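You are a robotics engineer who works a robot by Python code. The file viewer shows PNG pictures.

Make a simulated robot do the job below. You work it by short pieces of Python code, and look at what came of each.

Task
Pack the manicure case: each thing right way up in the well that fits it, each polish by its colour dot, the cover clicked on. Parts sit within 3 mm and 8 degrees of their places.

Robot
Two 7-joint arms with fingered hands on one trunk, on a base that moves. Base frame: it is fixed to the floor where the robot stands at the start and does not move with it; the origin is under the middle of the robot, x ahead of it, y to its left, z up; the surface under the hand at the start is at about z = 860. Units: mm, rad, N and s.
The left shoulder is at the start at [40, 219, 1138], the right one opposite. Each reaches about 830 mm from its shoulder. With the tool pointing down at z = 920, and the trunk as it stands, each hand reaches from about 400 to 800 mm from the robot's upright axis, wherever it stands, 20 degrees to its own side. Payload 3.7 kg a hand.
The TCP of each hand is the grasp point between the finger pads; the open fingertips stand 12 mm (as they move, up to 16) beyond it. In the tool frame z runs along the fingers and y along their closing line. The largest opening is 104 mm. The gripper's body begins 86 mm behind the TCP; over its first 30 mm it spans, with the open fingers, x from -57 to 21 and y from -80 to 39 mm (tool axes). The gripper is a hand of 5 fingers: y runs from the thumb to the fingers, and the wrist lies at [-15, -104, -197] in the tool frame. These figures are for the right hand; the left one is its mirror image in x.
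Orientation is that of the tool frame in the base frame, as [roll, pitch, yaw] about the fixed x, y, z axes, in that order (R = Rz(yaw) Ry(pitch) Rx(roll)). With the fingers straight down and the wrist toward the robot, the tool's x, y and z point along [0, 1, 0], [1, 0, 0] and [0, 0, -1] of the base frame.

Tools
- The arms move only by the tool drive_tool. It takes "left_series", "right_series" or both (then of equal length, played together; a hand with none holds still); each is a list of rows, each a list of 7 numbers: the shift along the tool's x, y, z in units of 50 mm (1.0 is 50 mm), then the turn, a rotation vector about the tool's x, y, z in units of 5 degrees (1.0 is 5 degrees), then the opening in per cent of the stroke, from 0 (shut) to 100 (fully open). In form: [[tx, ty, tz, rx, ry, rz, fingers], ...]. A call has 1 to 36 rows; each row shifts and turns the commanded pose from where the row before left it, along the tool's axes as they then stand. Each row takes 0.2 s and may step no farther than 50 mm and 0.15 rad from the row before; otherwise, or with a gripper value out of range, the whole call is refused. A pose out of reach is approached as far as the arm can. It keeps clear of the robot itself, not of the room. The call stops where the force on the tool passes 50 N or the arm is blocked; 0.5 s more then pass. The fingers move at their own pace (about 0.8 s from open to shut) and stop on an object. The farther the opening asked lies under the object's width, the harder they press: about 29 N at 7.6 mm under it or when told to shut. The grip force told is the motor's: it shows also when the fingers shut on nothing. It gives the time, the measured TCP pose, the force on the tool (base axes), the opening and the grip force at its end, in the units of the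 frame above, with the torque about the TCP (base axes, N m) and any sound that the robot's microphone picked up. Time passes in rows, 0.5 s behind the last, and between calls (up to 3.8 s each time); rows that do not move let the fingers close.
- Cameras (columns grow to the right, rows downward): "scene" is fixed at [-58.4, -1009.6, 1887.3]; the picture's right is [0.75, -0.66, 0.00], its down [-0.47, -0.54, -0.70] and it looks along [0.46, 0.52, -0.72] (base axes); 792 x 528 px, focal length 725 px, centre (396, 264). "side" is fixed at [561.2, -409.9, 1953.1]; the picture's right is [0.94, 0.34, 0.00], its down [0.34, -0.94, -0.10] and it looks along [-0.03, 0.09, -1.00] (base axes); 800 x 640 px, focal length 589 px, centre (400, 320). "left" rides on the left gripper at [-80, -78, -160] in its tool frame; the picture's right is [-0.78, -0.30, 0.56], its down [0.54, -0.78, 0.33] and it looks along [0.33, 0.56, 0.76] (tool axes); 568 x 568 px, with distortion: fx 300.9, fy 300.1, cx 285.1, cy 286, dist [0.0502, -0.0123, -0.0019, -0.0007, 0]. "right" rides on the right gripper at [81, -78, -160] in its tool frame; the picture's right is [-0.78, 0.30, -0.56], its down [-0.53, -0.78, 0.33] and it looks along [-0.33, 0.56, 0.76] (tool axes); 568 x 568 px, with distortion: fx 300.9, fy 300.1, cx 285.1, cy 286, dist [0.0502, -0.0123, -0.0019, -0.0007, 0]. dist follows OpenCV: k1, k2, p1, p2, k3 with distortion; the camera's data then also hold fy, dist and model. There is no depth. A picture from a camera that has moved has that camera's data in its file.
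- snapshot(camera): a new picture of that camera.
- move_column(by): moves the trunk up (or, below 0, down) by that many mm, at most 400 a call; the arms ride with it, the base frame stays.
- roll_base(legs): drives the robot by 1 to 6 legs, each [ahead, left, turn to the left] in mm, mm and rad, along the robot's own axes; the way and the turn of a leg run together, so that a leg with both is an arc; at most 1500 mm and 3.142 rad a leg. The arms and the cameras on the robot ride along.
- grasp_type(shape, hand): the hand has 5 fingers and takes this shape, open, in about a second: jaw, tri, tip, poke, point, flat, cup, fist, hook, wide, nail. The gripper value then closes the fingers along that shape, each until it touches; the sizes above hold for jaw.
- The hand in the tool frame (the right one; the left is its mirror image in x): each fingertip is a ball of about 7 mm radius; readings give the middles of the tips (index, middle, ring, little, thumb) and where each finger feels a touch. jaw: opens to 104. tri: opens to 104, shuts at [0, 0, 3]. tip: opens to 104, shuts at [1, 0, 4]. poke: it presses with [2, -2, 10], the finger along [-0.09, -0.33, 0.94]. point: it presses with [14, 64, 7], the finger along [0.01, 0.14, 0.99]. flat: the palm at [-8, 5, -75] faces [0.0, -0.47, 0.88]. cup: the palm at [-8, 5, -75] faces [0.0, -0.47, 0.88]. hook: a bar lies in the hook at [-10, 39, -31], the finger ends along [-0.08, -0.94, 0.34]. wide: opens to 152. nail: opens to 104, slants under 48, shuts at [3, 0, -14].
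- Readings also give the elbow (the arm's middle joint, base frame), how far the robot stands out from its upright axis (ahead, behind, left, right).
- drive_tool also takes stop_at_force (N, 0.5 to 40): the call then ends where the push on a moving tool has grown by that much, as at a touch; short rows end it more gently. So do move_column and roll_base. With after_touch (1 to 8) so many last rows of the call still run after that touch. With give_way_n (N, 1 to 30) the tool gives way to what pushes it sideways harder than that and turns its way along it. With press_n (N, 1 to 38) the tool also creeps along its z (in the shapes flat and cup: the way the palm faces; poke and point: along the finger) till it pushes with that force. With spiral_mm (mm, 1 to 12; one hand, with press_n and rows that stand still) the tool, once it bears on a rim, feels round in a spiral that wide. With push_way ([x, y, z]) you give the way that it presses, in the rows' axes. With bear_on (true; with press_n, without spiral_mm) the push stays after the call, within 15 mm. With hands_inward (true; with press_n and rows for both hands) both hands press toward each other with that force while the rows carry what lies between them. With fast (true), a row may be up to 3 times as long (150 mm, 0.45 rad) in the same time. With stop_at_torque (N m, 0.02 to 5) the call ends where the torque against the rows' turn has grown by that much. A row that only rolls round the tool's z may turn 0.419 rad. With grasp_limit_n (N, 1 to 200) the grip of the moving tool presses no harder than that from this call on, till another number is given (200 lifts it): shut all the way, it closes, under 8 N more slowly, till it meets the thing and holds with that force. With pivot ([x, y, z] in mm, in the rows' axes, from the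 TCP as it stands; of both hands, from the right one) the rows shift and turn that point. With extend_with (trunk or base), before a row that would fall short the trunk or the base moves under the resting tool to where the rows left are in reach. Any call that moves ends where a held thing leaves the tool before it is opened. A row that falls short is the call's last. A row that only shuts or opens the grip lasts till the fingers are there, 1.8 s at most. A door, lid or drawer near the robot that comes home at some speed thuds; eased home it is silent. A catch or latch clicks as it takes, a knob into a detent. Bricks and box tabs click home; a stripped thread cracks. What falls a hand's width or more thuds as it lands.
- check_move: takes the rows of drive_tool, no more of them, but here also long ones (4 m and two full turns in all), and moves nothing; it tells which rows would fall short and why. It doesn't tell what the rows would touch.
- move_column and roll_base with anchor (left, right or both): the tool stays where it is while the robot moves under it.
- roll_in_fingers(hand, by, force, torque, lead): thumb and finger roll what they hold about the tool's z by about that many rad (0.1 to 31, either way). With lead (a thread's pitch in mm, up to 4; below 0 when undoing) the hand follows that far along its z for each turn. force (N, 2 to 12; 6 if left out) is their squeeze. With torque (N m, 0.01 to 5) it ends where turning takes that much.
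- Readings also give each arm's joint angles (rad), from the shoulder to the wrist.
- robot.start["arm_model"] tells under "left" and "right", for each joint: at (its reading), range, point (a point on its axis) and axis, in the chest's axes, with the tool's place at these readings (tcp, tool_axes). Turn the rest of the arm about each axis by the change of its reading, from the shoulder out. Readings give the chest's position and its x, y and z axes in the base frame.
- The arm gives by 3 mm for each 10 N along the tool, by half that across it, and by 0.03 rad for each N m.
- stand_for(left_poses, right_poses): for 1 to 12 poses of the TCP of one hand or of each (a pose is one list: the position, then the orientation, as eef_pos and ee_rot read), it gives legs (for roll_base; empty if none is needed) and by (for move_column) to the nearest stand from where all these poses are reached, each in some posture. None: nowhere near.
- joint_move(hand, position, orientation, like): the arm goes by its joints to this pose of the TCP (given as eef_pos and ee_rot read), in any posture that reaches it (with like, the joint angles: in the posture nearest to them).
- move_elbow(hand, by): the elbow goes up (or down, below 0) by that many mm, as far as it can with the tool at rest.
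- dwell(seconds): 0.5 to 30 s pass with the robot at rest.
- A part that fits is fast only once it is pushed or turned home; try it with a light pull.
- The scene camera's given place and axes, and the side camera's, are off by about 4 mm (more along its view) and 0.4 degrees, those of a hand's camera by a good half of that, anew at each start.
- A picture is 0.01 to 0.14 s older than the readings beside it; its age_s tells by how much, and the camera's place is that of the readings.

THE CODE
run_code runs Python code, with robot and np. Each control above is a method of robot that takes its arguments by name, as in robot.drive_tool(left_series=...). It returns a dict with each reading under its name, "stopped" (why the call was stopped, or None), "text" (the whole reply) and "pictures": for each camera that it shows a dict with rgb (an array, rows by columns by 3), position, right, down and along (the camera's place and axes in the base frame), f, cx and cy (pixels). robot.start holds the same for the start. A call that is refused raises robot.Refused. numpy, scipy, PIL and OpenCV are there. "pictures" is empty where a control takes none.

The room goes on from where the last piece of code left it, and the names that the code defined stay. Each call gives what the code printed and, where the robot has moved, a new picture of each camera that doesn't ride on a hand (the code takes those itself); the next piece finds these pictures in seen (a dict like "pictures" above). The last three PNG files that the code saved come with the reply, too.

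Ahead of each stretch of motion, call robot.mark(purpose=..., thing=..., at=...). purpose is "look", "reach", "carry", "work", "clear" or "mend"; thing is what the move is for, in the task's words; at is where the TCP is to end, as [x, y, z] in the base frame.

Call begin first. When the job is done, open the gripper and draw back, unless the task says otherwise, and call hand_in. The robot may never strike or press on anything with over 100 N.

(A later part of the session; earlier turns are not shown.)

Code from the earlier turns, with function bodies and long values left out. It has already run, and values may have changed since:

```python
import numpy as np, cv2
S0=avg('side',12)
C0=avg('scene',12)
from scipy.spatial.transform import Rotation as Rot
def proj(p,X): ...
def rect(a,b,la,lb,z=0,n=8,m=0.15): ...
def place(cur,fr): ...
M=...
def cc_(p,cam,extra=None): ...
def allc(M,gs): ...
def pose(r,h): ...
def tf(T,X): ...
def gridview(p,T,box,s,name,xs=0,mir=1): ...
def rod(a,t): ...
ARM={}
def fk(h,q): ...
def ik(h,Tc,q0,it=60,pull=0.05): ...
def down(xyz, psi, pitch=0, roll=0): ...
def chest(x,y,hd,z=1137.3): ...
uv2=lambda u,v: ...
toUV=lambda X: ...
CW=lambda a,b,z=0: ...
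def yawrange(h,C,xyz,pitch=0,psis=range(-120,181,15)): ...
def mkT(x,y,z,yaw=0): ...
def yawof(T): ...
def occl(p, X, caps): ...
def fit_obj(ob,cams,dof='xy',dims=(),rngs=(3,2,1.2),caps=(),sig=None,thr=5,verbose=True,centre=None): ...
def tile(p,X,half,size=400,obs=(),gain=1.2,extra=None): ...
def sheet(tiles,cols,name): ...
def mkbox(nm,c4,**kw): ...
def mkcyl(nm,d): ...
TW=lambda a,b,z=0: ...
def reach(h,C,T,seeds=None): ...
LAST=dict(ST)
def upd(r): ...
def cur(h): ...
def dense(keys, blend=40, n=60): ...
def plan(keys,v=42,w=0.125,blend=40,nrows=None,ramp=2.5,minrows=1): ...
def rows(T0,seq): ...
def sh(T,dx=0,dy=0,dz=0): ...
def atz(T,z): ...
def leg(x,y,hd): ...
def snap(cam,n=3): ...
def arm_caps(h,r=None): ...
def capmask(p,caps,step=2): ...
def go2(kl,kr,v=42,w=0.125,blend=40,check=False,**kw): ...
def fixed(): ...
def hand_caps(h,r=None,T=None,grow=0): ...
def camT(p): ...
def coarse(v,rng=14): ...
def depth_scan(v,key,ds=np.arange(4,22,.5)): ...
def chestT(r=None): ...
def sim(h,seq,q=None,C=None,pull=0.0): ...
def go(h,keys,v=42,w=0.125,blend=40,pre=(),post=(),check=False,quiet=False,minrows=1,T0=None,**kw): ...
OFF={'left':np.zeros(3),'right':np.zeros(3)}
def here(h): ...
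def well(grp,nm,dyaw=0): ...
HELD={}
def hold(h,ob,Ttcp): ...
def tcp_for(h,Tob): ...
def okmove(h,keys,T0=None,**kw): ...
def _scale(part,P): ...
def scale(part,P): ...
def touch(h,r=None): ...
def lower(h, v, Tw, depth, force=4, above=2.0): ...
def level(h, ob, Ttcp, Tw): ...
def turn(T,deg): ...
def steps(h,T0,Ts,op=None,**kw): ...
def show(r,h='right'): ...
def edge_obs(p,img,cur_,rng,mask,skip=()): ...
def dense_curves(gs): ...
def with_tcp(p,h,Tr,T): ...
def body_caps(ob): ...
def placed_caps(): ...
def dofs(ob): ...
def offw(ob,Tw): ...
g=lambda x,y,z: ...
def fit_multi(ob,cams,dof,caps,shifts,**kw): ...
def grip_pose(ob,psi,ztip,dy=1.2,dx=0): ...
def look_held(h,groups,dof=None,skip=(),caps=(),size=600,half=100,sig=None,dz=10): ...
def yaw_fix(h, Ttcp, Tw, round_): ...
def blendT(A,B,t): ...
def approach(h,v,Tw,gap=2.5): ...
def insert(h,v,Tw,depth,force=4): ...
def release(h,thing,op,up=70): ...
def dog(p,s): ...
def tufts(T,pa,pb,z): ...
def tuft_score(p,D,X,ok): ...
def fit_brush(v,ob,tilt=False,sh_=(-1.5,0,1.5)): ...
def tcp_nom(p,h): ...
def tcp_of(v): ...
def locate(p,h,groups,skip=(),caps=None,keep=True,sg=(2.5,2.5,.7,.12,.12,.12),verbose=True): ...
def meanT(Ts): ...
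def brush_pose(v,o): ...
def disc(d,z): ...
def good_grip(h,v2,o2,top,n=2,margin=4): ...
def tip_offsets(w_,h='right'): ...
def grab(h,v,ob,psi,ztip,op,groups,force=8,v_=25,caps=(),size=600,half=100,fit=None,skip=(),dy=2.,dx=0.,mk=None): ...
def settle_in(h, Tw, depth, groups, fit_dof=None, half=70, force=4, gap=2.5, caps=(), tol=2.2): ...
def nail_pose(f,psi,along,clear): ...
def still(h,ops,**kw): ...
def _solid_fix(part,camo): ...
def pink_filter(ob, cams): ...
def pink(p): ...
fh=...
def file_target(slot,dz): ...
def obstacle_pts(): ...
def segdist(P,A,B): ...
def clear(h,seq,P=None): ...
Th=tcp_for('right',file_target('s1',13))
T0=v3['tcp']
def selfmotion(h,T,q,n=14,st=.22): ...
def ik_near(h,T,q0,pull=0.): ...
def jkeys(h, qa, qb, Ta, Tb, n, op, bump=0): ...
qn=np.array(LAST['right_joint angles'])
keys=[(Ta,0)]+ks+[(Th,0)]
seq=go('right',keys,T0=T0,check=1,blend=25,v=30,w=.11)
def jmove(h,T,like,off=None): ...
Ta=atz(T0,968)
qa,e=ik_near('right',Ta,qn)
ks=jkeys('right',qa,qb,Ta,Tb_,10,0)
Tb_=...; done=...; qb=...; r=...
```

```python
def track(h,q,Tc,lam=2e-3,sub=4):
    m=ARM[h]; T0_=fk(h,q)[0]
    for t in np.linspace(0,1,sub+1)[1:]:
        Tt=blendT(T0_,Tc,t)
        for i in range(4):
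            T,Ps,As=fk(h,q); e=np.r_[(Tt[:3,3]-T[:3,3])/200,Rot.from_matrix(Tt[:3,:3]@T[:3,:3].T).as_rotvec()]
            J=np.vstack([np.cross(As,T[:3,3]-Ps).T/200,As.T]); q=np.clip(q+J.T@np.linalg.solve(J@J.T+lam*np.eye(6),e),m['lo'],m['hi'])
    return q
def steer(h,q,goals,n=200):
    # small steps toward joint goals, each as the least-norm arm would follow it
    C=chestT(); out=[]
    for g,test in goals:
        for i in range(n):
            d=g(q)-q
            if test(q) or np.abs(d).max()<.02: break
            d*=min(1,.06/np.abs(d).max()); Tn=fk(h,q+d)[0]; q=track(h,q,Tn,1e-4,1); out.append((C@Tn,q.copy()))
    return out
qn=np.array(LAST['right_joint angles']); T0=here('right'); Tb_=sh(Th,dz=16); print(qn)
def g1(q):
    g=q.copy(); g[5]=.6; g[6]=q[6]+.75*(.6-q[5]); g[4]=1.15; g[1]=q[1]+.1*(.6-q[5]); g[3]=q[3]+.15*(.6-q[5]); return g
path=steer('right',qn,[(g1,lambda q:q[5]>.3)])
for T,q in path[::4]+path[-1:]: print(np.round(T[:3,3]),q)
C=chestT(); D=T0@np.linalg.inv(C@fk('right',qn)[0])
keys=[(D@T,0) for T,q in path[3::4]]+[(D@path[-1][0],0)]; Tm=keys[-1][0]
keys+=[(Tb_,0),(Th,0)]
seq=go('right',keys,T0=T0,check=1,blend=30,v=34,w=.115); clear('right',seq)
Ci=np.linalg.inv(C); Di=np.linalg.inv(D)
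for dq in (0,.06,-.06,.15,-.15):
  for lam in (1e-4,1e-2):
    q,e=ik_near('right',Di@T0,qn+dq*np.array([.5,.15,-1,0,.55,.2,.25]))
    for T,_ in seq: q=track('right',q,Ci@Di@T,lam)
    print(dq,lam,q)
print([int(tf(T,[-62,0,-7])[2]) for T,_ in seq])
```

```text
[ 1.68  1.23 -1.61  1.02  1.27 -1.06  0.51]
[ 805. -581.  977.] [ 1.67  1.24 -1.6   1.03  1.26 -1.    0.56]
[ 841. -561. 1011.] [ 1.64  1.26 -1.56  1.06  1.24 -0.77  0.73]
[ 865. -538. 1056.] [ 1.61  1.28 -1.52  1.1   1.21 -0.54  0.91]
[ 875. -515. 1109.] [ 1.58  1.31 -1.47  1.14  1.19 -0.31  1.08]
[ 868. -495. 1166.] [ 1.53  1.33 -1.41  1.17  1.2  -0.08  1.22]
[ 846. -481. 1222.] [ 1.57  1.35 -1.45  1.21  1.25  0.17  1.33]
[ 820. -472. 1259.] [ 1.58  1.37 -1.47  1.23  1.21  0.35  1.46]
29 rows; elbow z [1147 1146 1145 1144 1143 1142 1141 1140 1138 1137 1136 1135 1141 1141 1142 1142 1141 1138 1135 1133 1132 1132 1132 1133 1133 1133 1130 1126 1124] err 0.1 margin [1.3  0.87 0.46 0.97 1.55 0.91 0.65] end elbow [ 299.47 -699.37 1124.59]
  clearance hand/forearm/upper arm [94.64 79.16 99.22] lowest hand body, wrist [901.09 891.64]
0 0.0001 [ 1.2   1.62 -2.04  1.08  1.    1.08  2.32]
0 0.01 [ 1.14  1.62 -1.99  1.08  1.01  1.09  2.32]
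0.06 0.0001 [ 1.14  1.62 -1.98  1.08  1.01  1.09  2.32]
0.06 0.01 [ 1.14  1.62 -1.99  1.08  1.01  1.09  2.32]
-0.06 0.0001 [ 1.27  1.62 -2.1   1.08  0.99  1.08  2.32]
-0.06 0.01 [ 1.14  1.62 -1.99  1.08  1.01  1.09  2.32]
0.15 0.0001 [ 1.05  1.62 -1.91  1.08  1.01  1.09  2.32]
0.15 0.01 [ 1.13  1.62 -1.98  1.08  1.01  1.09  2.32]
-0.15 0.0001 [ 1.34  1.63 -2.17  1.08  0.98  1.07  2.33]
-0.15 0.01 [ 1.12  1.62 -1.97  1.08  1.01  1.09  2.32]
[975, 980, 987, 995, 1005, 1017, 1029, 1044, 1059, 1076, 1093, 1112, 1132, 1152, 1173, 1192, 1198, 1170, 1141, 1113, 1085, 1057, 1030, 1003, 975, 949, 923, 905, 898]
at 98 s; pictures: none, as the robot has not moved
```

```python
def robust(seq,qn,D,lams=(1e-4,1e-2),dqs=(0,.12,-.12)):
    Ci=np.linalg.inv(chestT()); Di=np.linalg.inv(D); out=[]
    for dq in dqs:
        for lam in lams:
            q,e=ik_near('right',Di@seq[0][0],qn+dq*np.array([.5,.15,-1,0,.55,.2,.25])); mx=0
            for T,_ in seq: q2=track('right',q,Ci@Di@T,lam,3); mx=max(mx,np.abs(q2-q).max()); q=q2
            out.append((q[5],mx))
    return np.array(out)
def cross_plan(qn,T0,Th,k3,k2,k7=.8,k4=.15,top=.3):
    def g1(q):
        g=q.copy(); e=.6-q[5]; g[5]=.6; g[6]=q[6]+k7*e; g[4]=1.1; g[1]=q[1]+k2*e; g[3]=q[3]+k4*e; g[2]=q[2]-k3*e; return g
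    path=steer('right',qn,[(g1,lambda q:q[5]>top)]); D=T0@np.linalg.inv(chestT()@fk('right',qn)[0])
    keys=[(D@T,0) for T,q in path[3:-2:4]]+[(D@path[-1][0],0),(sh(Th,dz=16),0),(Th,0)]
    return keys,D,path
for k3,k2 in ((.2,.1),(.35,.1),(.35,.2),(.5,.1),(.5,.2)):
    keys,D,path=cross_plan(qn,T0,Th,k3,k2); seq=plan([(T0,0)]+keys,34,.115,30); rb=robust(seq,qn,D)
    print(k3,k2,len(seq),'top',int(max(T[2,3] for T,_ in seq)),'mid',np.round(keys[-3][0][:3,3]),path[-1][1],'end q6',rb[:,0],'step %.2f'%rb[:,1].max())
```

```text
0.2 0.1 24 top 1110 mid [ 835. -466. 1119.] [ 1.47  1.37 -1.6   1.23  1.17  0.32  1.49] end q6 [1.08 1.08 1.09 1.08 1.07 1.08] step 0.26
0.35 0.1 22 top 1014 mid [ 819. -468. 1019.] [ 1.38  1.38 -1.71  1.24  1.15  0.36  1.52] end q6 [1.08 1.08 1.09 1.08 1.07 1.08] step 0.22
0.35 0.2 20 top 1013 mid [ 809. -567. 1018.] [ 1.39  1.52 -1.73  1.24  1.15  0.32  1.53] end q6 [1.08 1.09 1.08 1.08 1.07 1.09] step 0.34
0.5 0.1 19 top 971 mid [ 793. -487.  916.] [ 1.29  1.39 -1.81  1.24  1.15  0.34  1.5 ] end q6 [1.08 1.08 1.08 1.08 1.07 1.08] step 0.36
0.5 0.2 19 top 970 mid [ 772. -583.  921.] [ 1.28  1.54 -1.83  1.24  1.14  0.36  1.56] end q6 [1.08 1.09 1.08 1.08 1.07 1.09] step 0.33
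at 98 s; pictures: none, as the robot has not moved
```

```python
keys,D,path=cross_plan(qn,T0,sh(Th,dz=2),.36,.17)
seq=go('right',keys,T0=T0,check=1,blend=30,v=32,w=.11); clear('right',seq); print([int(tf(T,[-62,0,-7])[2]) for T,_ in seq])
if okmove('right',keys,T0,blend=30,v=32,w=.11):
    r=go('right',keys,T0=T0,blend=30,v=32,w=.11); print(r['right_joint angles'])
    p=snap('right'); S_=cc_(snap('side',5),'side'); C_=cc_(snap('scene',5),'scene')
    fo=dict(fh,T=here('right')@HELD['right']['G']); X=np.concatenate([c[0] for c in allc(M,['tray']).values()])
    sheet([p['rgb'],tile(S_,fo['T'][:3,3],35,568,[fo],extra=X),tile(C_,fo['T'][:3,3],45,568,[fo],extra=X)],3,'a.png')
```

```text
21 rows; elbow z [1146 1144 1140 1136 1133 1130 1127 1125 1123 1121 1124 1125 1125 1125 1126 1127 1128 1129 1128 1126 1124] err 0.1 margin [1.3  0.91 0.44 0.97 1.59 0.92 0.65] end elbow [ 297.74 -700.2  1124.97]
  clearance hand/forearm/upper arm [67.42 41.62 97.67] lowest hand body, wrist [903.09 893.64]
[973, 970, 966, 962, 958, 956, 954, 953, 953, 953, 955, 957, 958, 954, 945, 937, 930, 923, 917, 906, 900]
t=103.3 right [ 673.49 -636.23  962.58] psi -19.3 zax [18.95 54.06] F [0.4, -0.1, 0.8] open 12.3 grip 5.0 elb [ 299. -701. 1132.] stop: None
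    ['right_touch: [[-1.6, 8.0, -8.2], -, -, -, [-0.4, -10.4, -6.9]]']
    rows 21 err [-1.78 -0.63  0.16] [-0.08  0.06 -0.04]
[1.018, 1.625, -1.874, 1.089, 1.018, 1.086, 2.311]
at 103 s; pictures: scene, side, a.png
```

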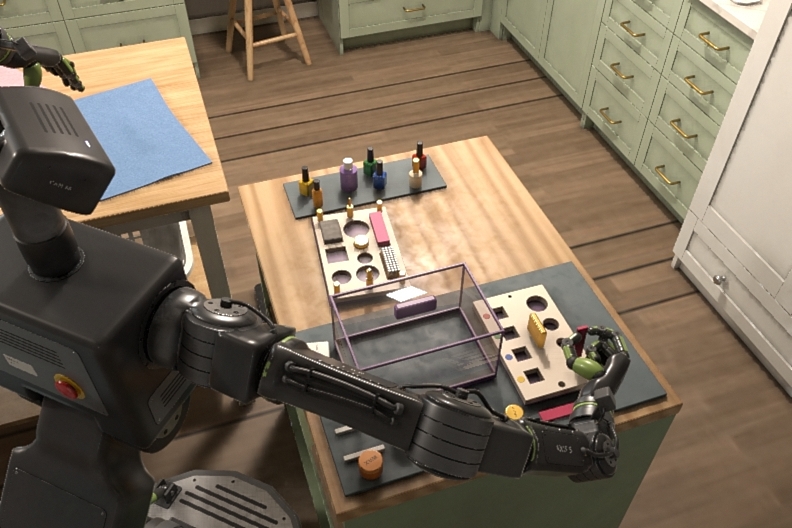

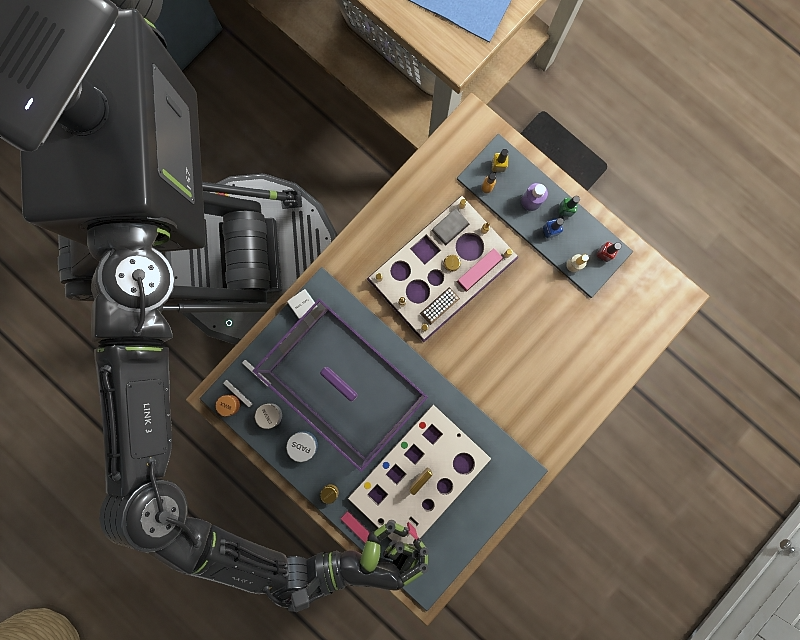

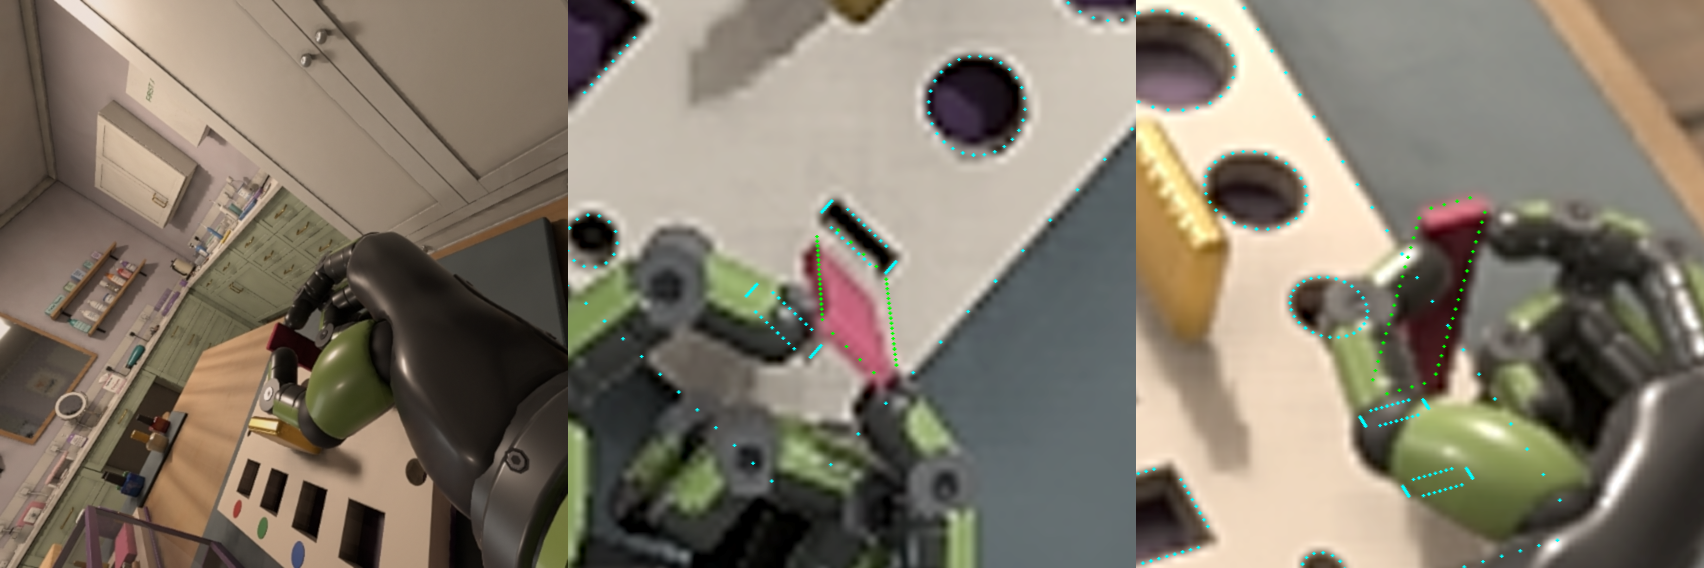

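```python
def slot_err(ob,slot):
    W=well('tray',slot); D=np.linalg.inv(W)@ob['T']; foot=tf(D,[-36.9,0,1.9]); top=tf(D,[36.9,0,1.9])
    print('  foot (a,b,z)',foot,'top',top,'lean a,b (deg)',np.degrees(D[:2,0]),'twist %.1f'%np.degrees(np.arctan2(-D[0,1],D[1,1]))); return foot
def file_look(slot,skip=()):
    p=snap('right',4); S_=cc_(snap('side',8),'side'); C_=cc_(snap('scene',8),'scene')
    v=locate(p,'right',['tray','mat2'],keep=False,caps=[(TW(-27,0,20),TW(27,0,20),24)],skip=skip)
    fo=dict(fh,T=v['tcp']@HELD['right']['G']); slot_err(fo,slot); best=None
    caps=hand_caps('right',T=v['tcp'],grow=-2)
    for d in (0,3,-3):
        o=dict(fo,T=fo['T'].copy()); c=tf(fo['T'],[26,0,2]); R=Rot.from_rotvec(fo['T'][:3,1]*np.radians(d)).as_matrix(); o['T'][:3,:3]=R@o['T'][:3,:3]; o['T'][:3,3]=c+R@(o['T'][:3,3]-c)
        cams=[pink(v['pc']),pink(S_),pink(C_)]
        o=fit_obj(o,cams,'xyzrpw',caps=caps,sig=[2,2,1,4,4,4],centre=c,rngs=(4,3,2,1.5),thr=12,verbose=False)
        rr=np.concatenate([((proj(cams[ci],tf(o['T'],scale(o['parts'][pi],P)))-q)*n).sum(1) for ci,pi,P,q,n in o['obs']]); sc=(np.abs(rr)<.4).sum()
        if best is None or sc>best[0]: best=(sc,o,len(rr),[(a[0],len(a[2])) for a in o['obs']])
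    o=best[1]; print('  fit',best[0],best[2],best[3]); slot_err(o,slot)
    W=well('tray',slot); X=place(rect(0,0,*M['tray.'+slot][2:],n=5),[*W[:3,3],M['tray'][3]])[0]
    return v,o,[tile(v['pc'],tf(o['T'],[20,0,0]),45,600,[o],gain=1.6),tile(S_,o['T'][:3,3],20,600,[o],extra=X),tile(C_,o['T'][:3,3],22,600,[o],extra=X,gain=1.6)],(S_,C_)
v,fo,ims,SC=file_look('s1'); sheet(ims,3,'a.png'); print(np.linalg.inv(v['tcp'])@fo['T'])
```

```text
located: 238/316 pts, med 0.16 px; tcp [ 672.1  -639.19  963.32] d [-0.33 -3.51 -1.32  0.08  0.01  0.05]
  foot (a,b,z) [-4.63  1.55 15.91] top [-4.53  1.51 89.71] lean a,b (deg) [ 0.08 -0.03] twist 0.0
  fit 69 76 [(0, 11), (1, 44), (2, 21)]
  foot (a,b,z) [-6.34  1.14 15.28] top [-1.62  1.69 88.92] lean a,b (deg) [3.67 0.43] twist -2.9
[[  1.    -0.02   0.08 -25.9 ]
 [ -0.01  -0.99  -0.12  -1.06]
 [  0.08   0.12  -0.99  -5.42]
 [  0.     0.     0.     1.  ]]
at 103 s; pictures: a.png
```

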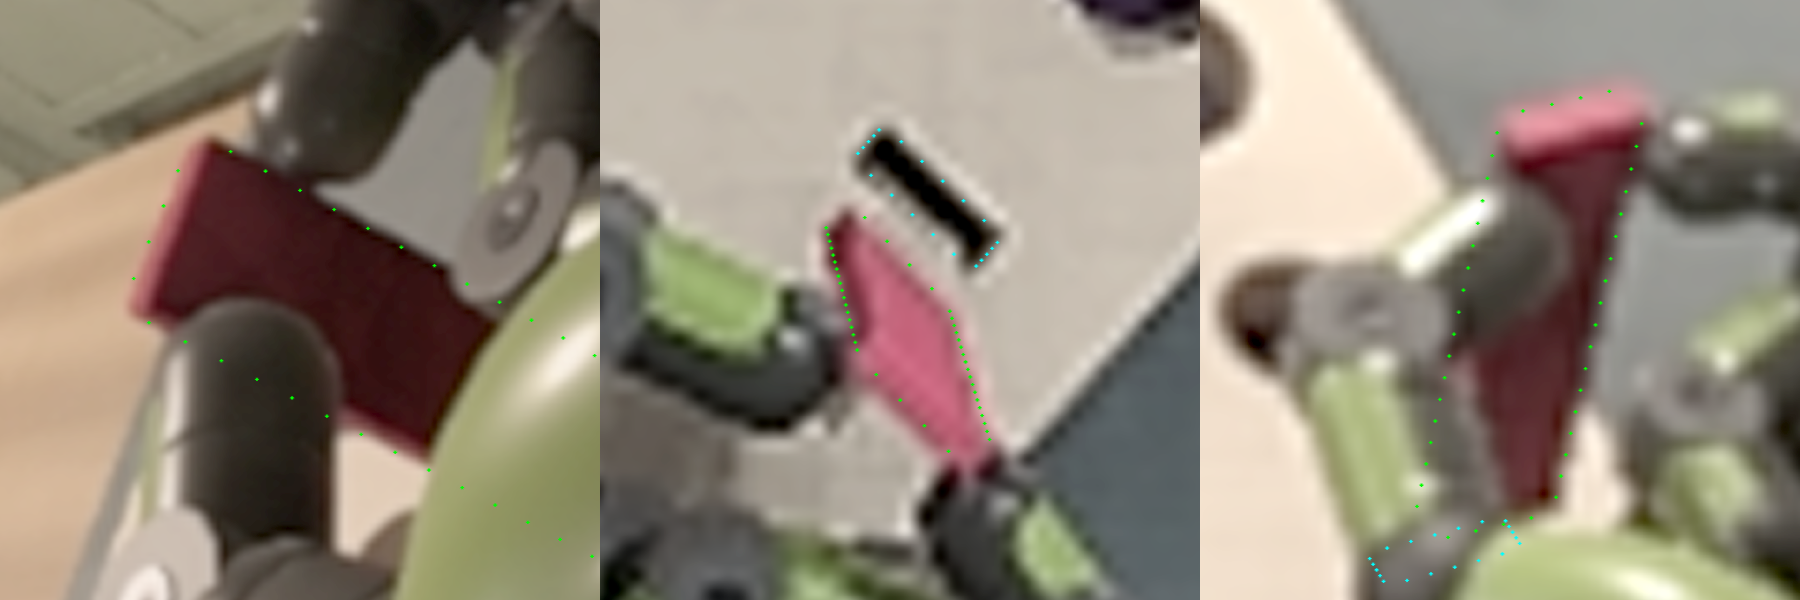

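```python
def file_move(v,fo,slot,dz,gain=.8,rot=True):
    Tt=file_target(slot,dz); foot=tf(Tt,[-36.9,0,1.9]); Tn=blendT(fo['T'],Tt,gain if rot else 0); Tn[:3,3]=foot-Tn[:3,:3]@[-36.9,0,1.9]
    return Tn@np.linalg.inv(fo['T'])@v['tcp']
hold('right',fo,v['tcp']); T0=v['tcp']; T1=file_move(v,fo,'s1',4.5)
r=steps('right',T0,[blendT(T0,T1,t) for t in (.35,.75,1)])
v,fo,ims,SC=file_look('s1'); sheet(ims,3,'a.png'); print(np.linalg.inv(v['tcp'])@fo['T'])
```

```text
in hand [-25.9   -1.06  -5.42]
t=104.1 right [ 676.6  -635.99  952.22] psi -16.6 zax [16.31 54.77] F [0.0, -0.7, 0.6] open 12.3 grip 5.1 elb [ 318. -692. 1111.] stop: None
    ['right_touch: [[-1.2, 8.0, -8.4], -, -, -, [-1.0, -9.9, -7.0]]']
  located: 193/290 pts, med 0.19 px; tcp [ 676.19 -636.04  953.23] d [ 0.1  -3.81 -0.42 -0.13 -0.06 -0.01]
  foot (a,b,z) [ 1.23 -1.25  4.81] top [ 2.3  -1.15 78.6 ] lean a,b (deg) [0.84 0.08] twist -0.4
  fit 69 76 [(0, 12), (1, 44), (2, 20)]
  foot (a,b,z) [ 0.73 -1.25  4.88] top [ 2.03 -1.01 78.67] lean a,b (deg) [1.01 0.18] twist 0.8
[[  1.    -0.02   0.09 -25.82]
 [ -0.01  -1.    -0.09  -1.21]
 [  0.09   0.09  -0.99  -5.79]
 [  0.     0.     0.     1.  ]]
at 104 s; pictures: scene, side, a.png
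```

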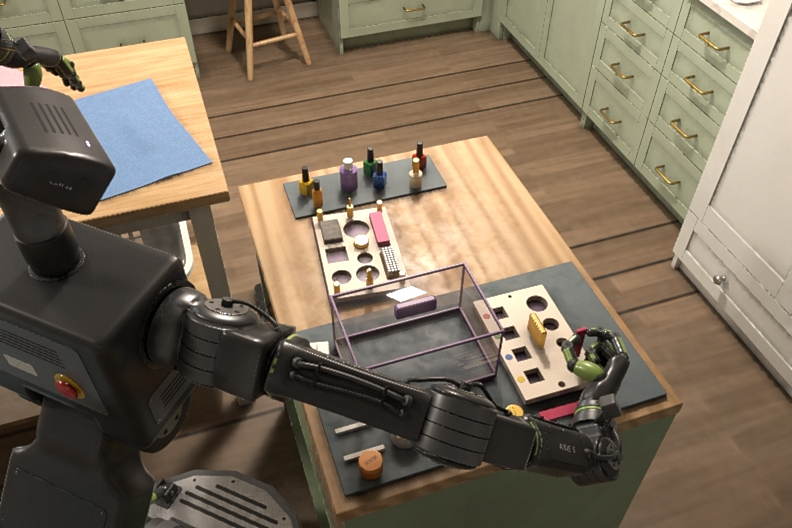

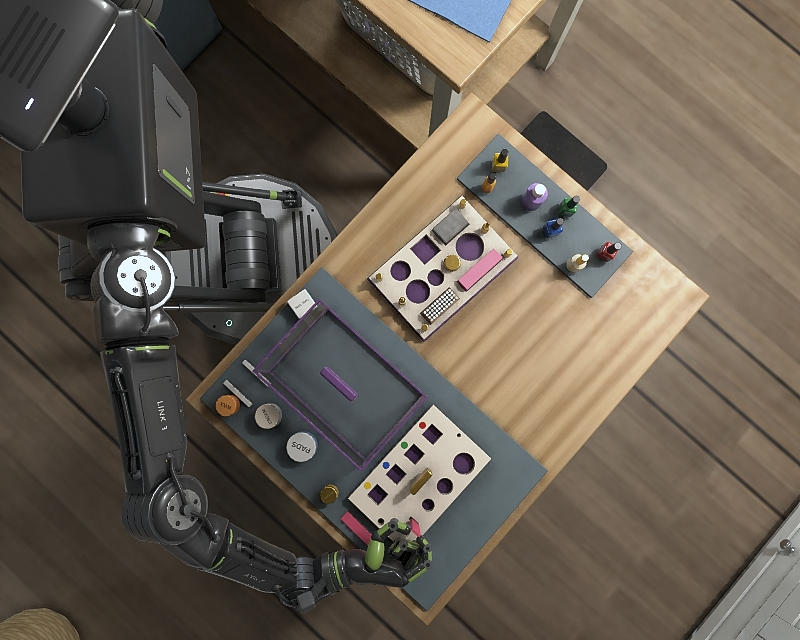

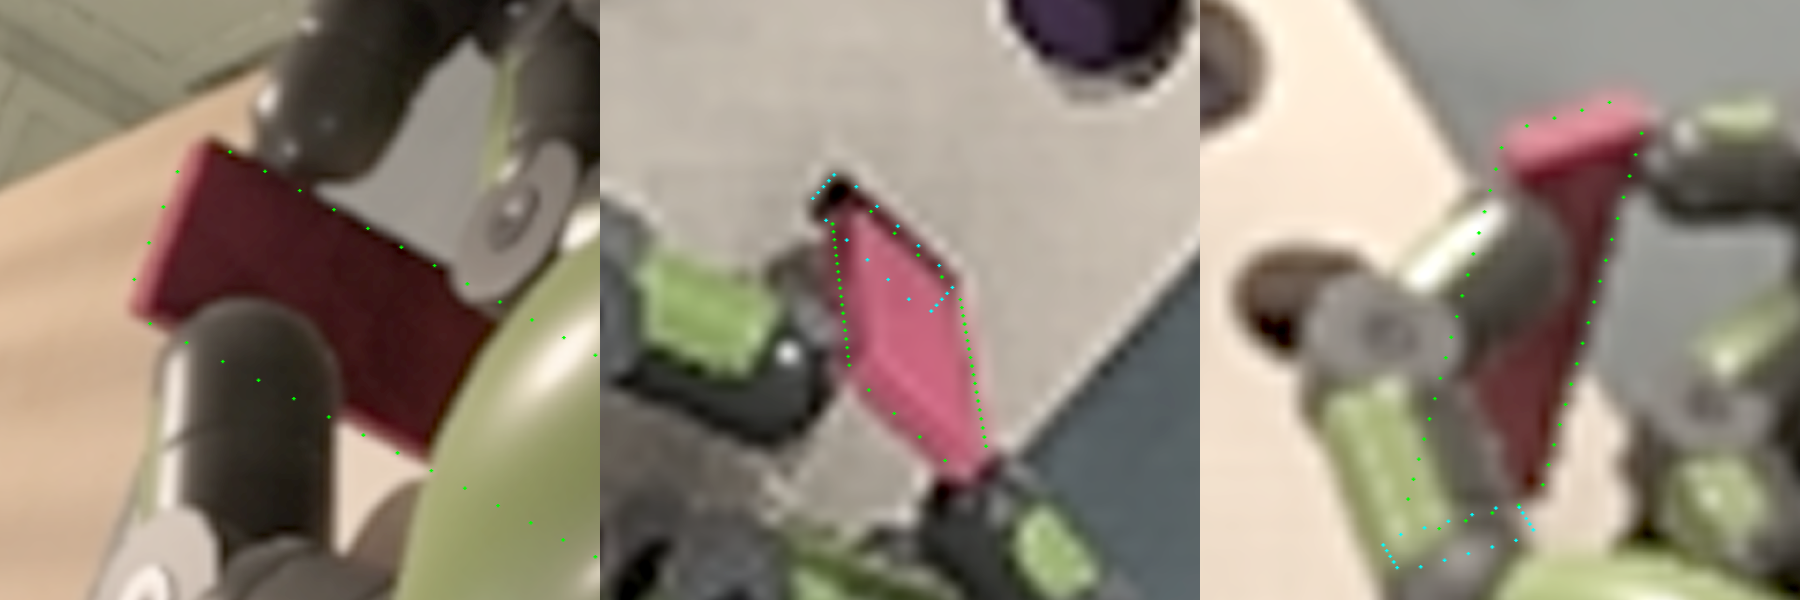

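```python
fo['T']=blendT(fo['T'],v['tcp']@HELD['right']['G'],.3); hold('right',fo,v['tcp']); T0=v['tcp']; T1=file_move(v,fo,'s1',3,rot=False)
r=steps('right',T0,[T1,sh(T1,dz=-1.5),sh(T1,dz=-4),sh(T1,dz=-7),sh(T1,dz=-10)],stop_at_force=2.5)
v,fo,ims,SC=file_look('s1'); sheet(ims,3,'a.png'); print(np.linalg.inv(v['tcp'])@fo['T'])
```

```text
in hand [-25.84  -1.17  -5.68]
t=105.5 right [ 676.59 -634.94  949.03] psi -16.6 zax [16.31 54.77] F [-0.4, -0.8, 0.2] open 12.3 grip 5.0 elb [ 319. -687. 1110.] stop: stopped in row 4 (right hand): the force on the tool changed by as much as was asked; the 
    ['right_touch: [[-1.0, 7.6, -8.3], -, -, -, [-1.3, -9.8, -6.3]]']
  located: 205/300 pts, med 0.16 px; tcp [ 675.79 -635.57  948.36] d [-1.02 -4.72  0.    0.08 -0.1   0.04]
  foot (a,b,z) [ 1.29 -0.74 -0.02] top [ 2.36 -0.51 73.77] lean a,b (deg) [0.83 0.18] twist 0.6
  fit 65 75 [(0, 11), (1, 44), (2, 20)]
  foot (a,b,z) [-0.69 -1.42  1.32] top [ 3.42 -0.09 74.99] lean a,b (deg) [3.19 1.03] twist 2.9
[[  0.99  -0.02   0.13 -24.61]
 [ -0.02  -1.    -0.06  -1.17]
 [  0.13   0.06  -0.99  -6.06]
 [  0.     0.     0.     1.  ]]
at 105 s; pictures: scene, side, a.png
```

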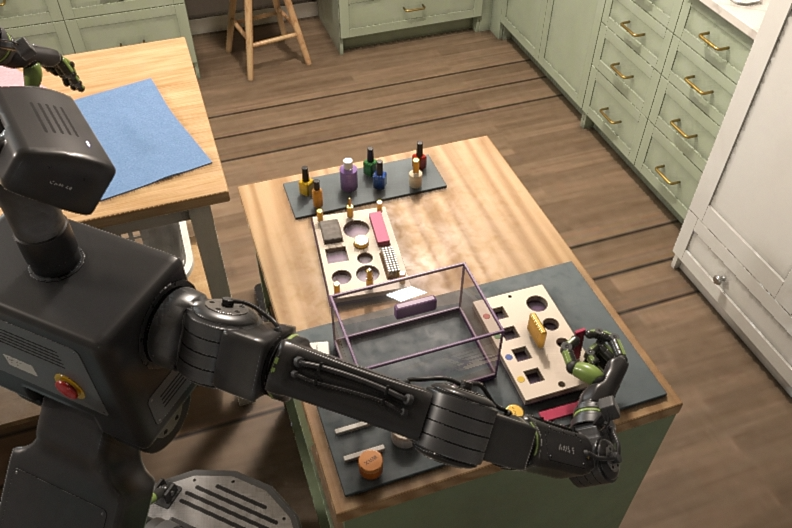

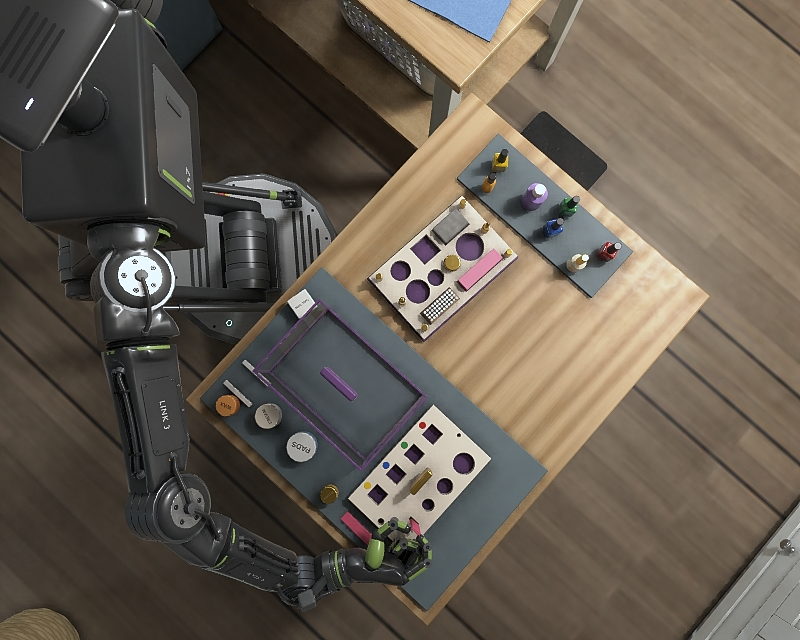

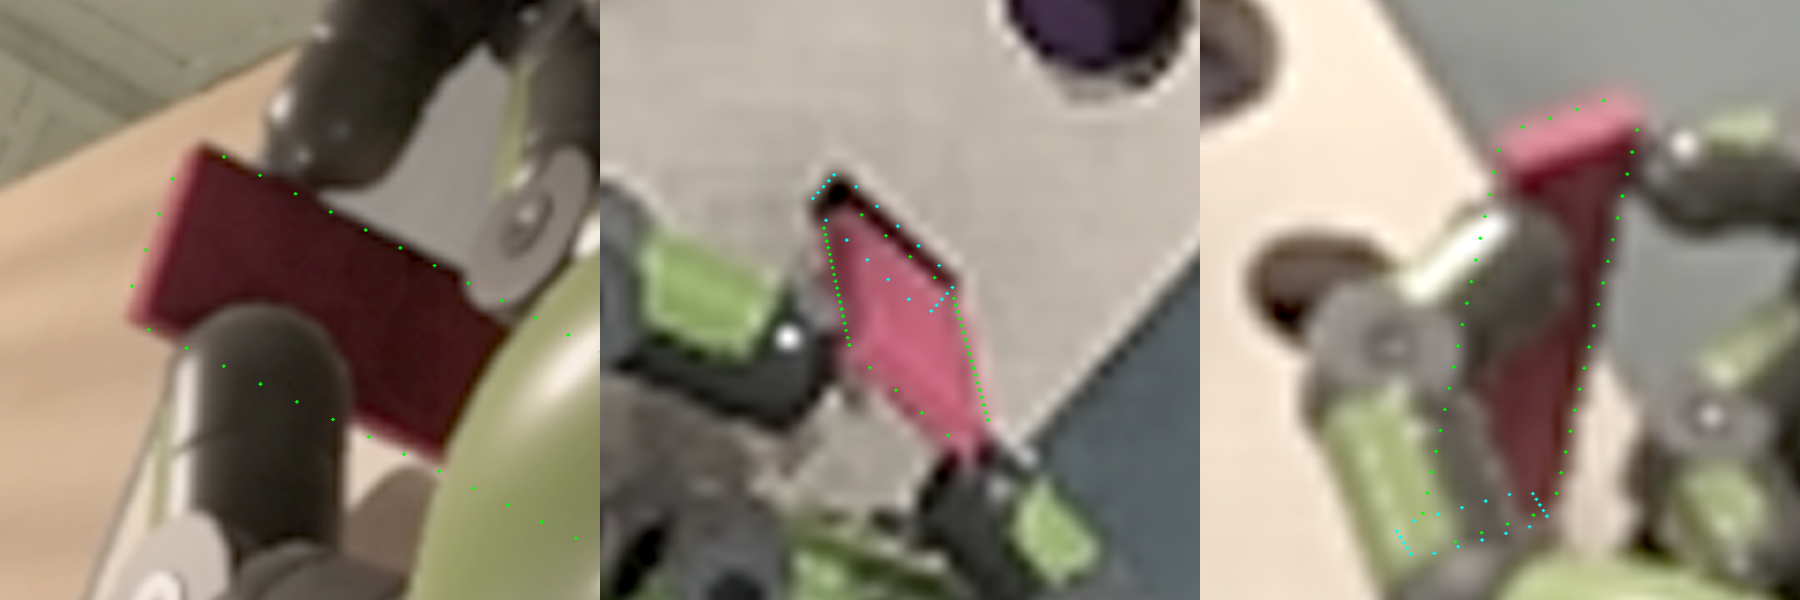

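```python
def file_try(slot,v,fo,tol=.65,n=3,depth=8,gain=.5):
    for i in range(n):
        hold('right',fo,v['tcp']); T0=v['tcp']; T1=file_move(v,fo,slot,2.8,gain=gain if i==0 else 0)
        steps('right',T0,[blendT(T0,T1,.6),T1]); v,fo,ims,SC=file_look(slot); e=slot_err(fo,slot)
        if np.abs(e[:2]).max()<tol: break
    else: return v,fo,ims,False
    hold('right',fo,v['tcp']); T0=v['tcp']; T1=file_move(v,fo,slot,e[2]-1,rot=False); zs=np.linspace(0,-(e[2]-1+depth),5)
    steps('right',T0,[sh(T1,dz=z) for z in zs],stop_at_force=2.5); v,fo,ims,SC=file_look(slot)
    return v,fo,ims,True
v,fo,ims,ok=file_try('s1',v,fo,n=2); sheet(ims,3,'a.png'); print(ok)
```

```text
in hand [-24.61  -1.17  -6.06]
t=106.0 right [ 673.99 -637.47  950.86] psi -17.9 zax [17.54 54.25] F [0.8, -0.3, 0.6] open 12.3 grip 5.4 elb [ 316. -692. 1113.] stop: None
    ['right_touch: [[-1.7, 7.6, -8.0], -, -, -, [2.9, -10.8, -7.5]]']
  located: 194/295 pts, med 0.20 px; tcp [ 674.54 -636.9   950.25] d [-0.71 -3.28 -0.66 -0.07 -0.15  0.15]
  foot (a,b,z) [-0.74 -0.25  3.01] top [ 1.41  0.56 76.77] lean a,b (deg) [1.67 0.63] twist 1.6
  fit 70 76 [(0, 11), (1, 44), (2, 21)]
  foot (a,b,z) [-0.65 -1.66  2.79] top [ 1.73  0.61 76.52] lean a,b (deg) [1.85 1.76] twist 0.4
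  foot (a,b,z) [-0.65 -1.66  2.79] top [ 1.73  0.61 76.52] lean a,b (deg) [1.85 1.76] twist 0.4
  in hand [-24.86  -0.42  -5.94]
t=106.6 right [ 672.54 -636.3   949.55] psi -17.9 zax [17.54 54.25] F [-0.1, -0.3, 0.5] open 12.3 grip 4.7 elb [ 319. -692. 1114.] stop: None
    ['right_touch: [[-1.4, 8.0, -7.1], -, -, -, [3.3, -11.1, -7.2]]']
  located: 200/295 pts, med 0.19 px; tcp [ 672.65 -635.85  949.99] d [-1.   -3.69  0.55 -0.   -0.09  0.08]
  foot (a,b,z) [-0.33  0.58  2.51] top [ 1.95  2.74 76.25] lean a,b (deg) [1.77 1.68] twist 0.3
  fit 70 78 [(0, 10), (1, 44), (2, 24)]
  foot (a,b,z) [-0.44 -1.26  2.27] top [ 2.14  3.06 75.9 ] lean a,b (deg) [2.01 3.36] twist -0.0
  foot (a,b,z) [-0.44 -1.26  2.27] top [ 2.14  3.06 75.9 ] lean a,b (deg) [2.01 3.36] twist -0.0
False
at 107 s; pictures: scene, side, a.png
```

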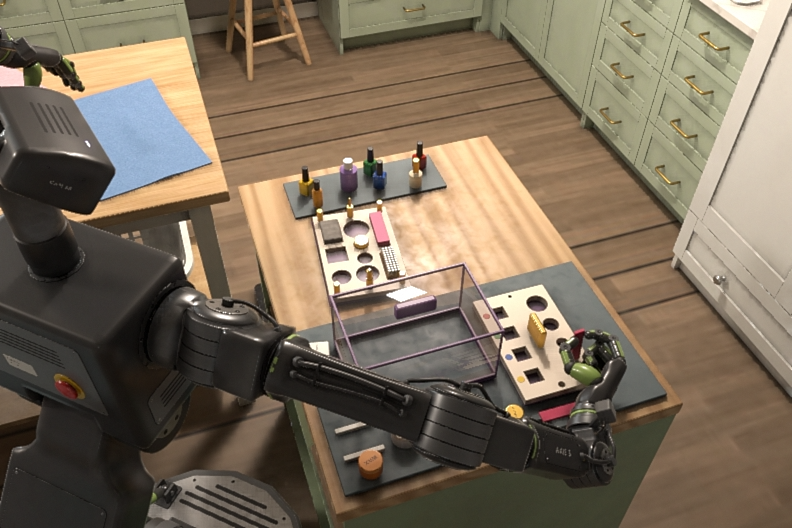

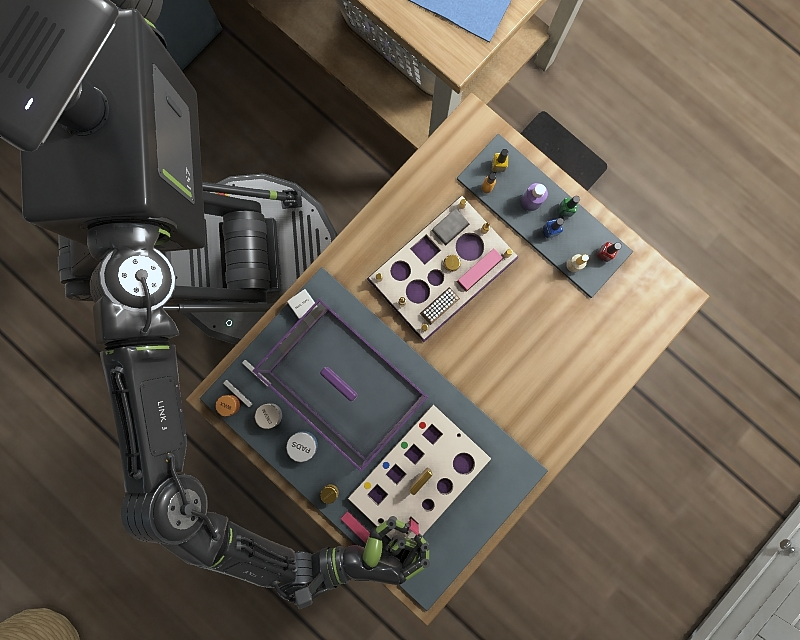

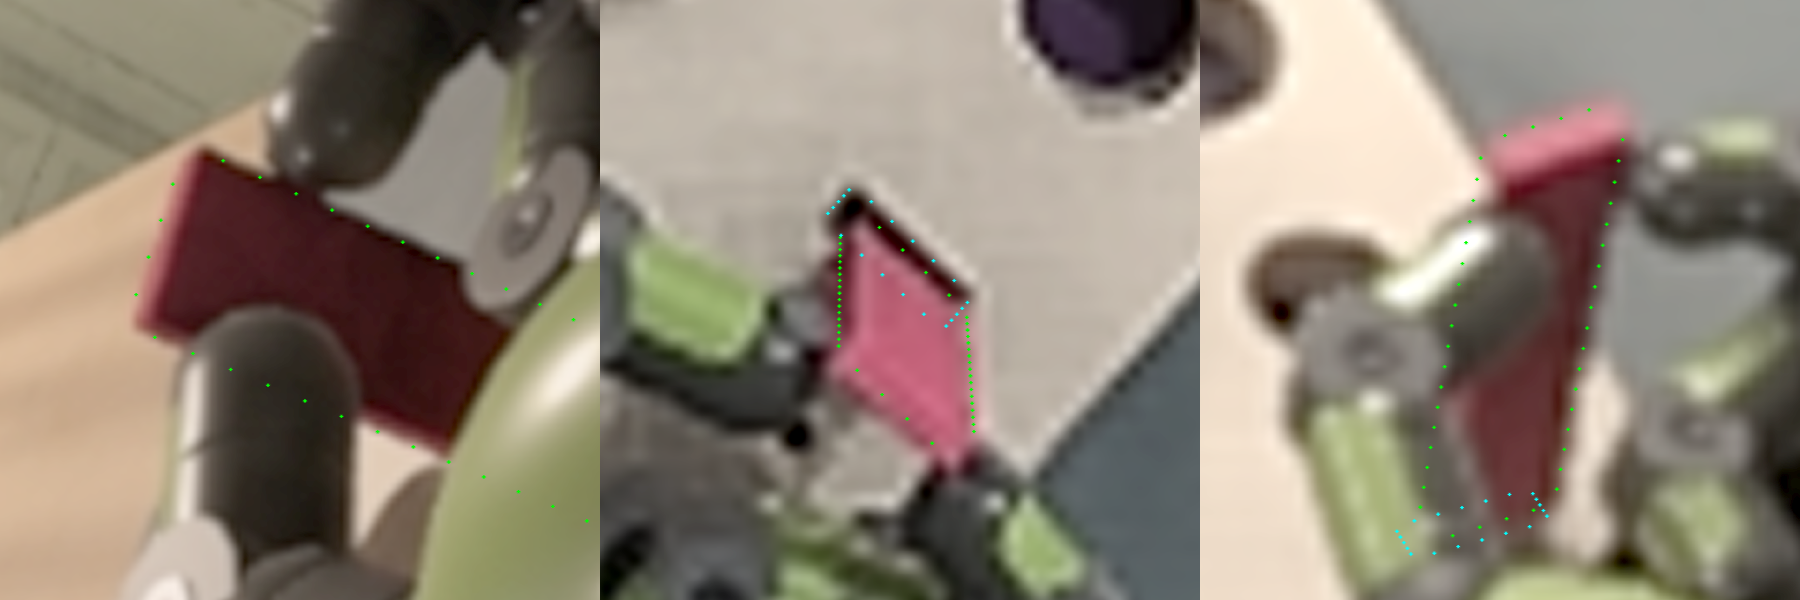

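```python
S_=cc_(snap('side',16),'side'); C_=cc_(snap('scene',16),'scene'); W=well('tray','s1')
X=place(rect(0,0,*M['tray.s1'][2:],n=3,m=0),[*W[:3,3],M['tray'][3]])[0]
cor=tf(fo['T'],[[-36.9,y,z] for y in(-8.6,8.6) for z in(0,3.8)])
def til(p,ex): return tile(p,W[:3,3]+[0,0,6],12,480,[],gain=1.5,extra=ex)
sheet([til(C_,None),til(C_,X),til(C_,cor),til(cc_(C0,'scene'),X),til(S_,None),til(S_,X),til(S_,cor),til(cc_(S0,'side'),X)],4,'a.png')
r=upd(robot.dwell(seconds=1.0)); show(r); print(r['right_moment'])
```

```text
t=107.6 right [ 672.75 -636.05  949.99] psi -17.9 zax [17.6  54.24] F [0.4, -0.4, 0.9] open 12.3 grip 5.7 elb [ 319. -692. 1114.] stop: None
    ['right_mean force: [0.08, -0.22, -0.16]', 'right_touch: [[-0.5, 8.2, -6.9], -, -, -, [3.1, -11.4, -7.5]]']
[-0.02, -0.01, -0.02]
at 108 s; pictures: scene, side, a.png
```

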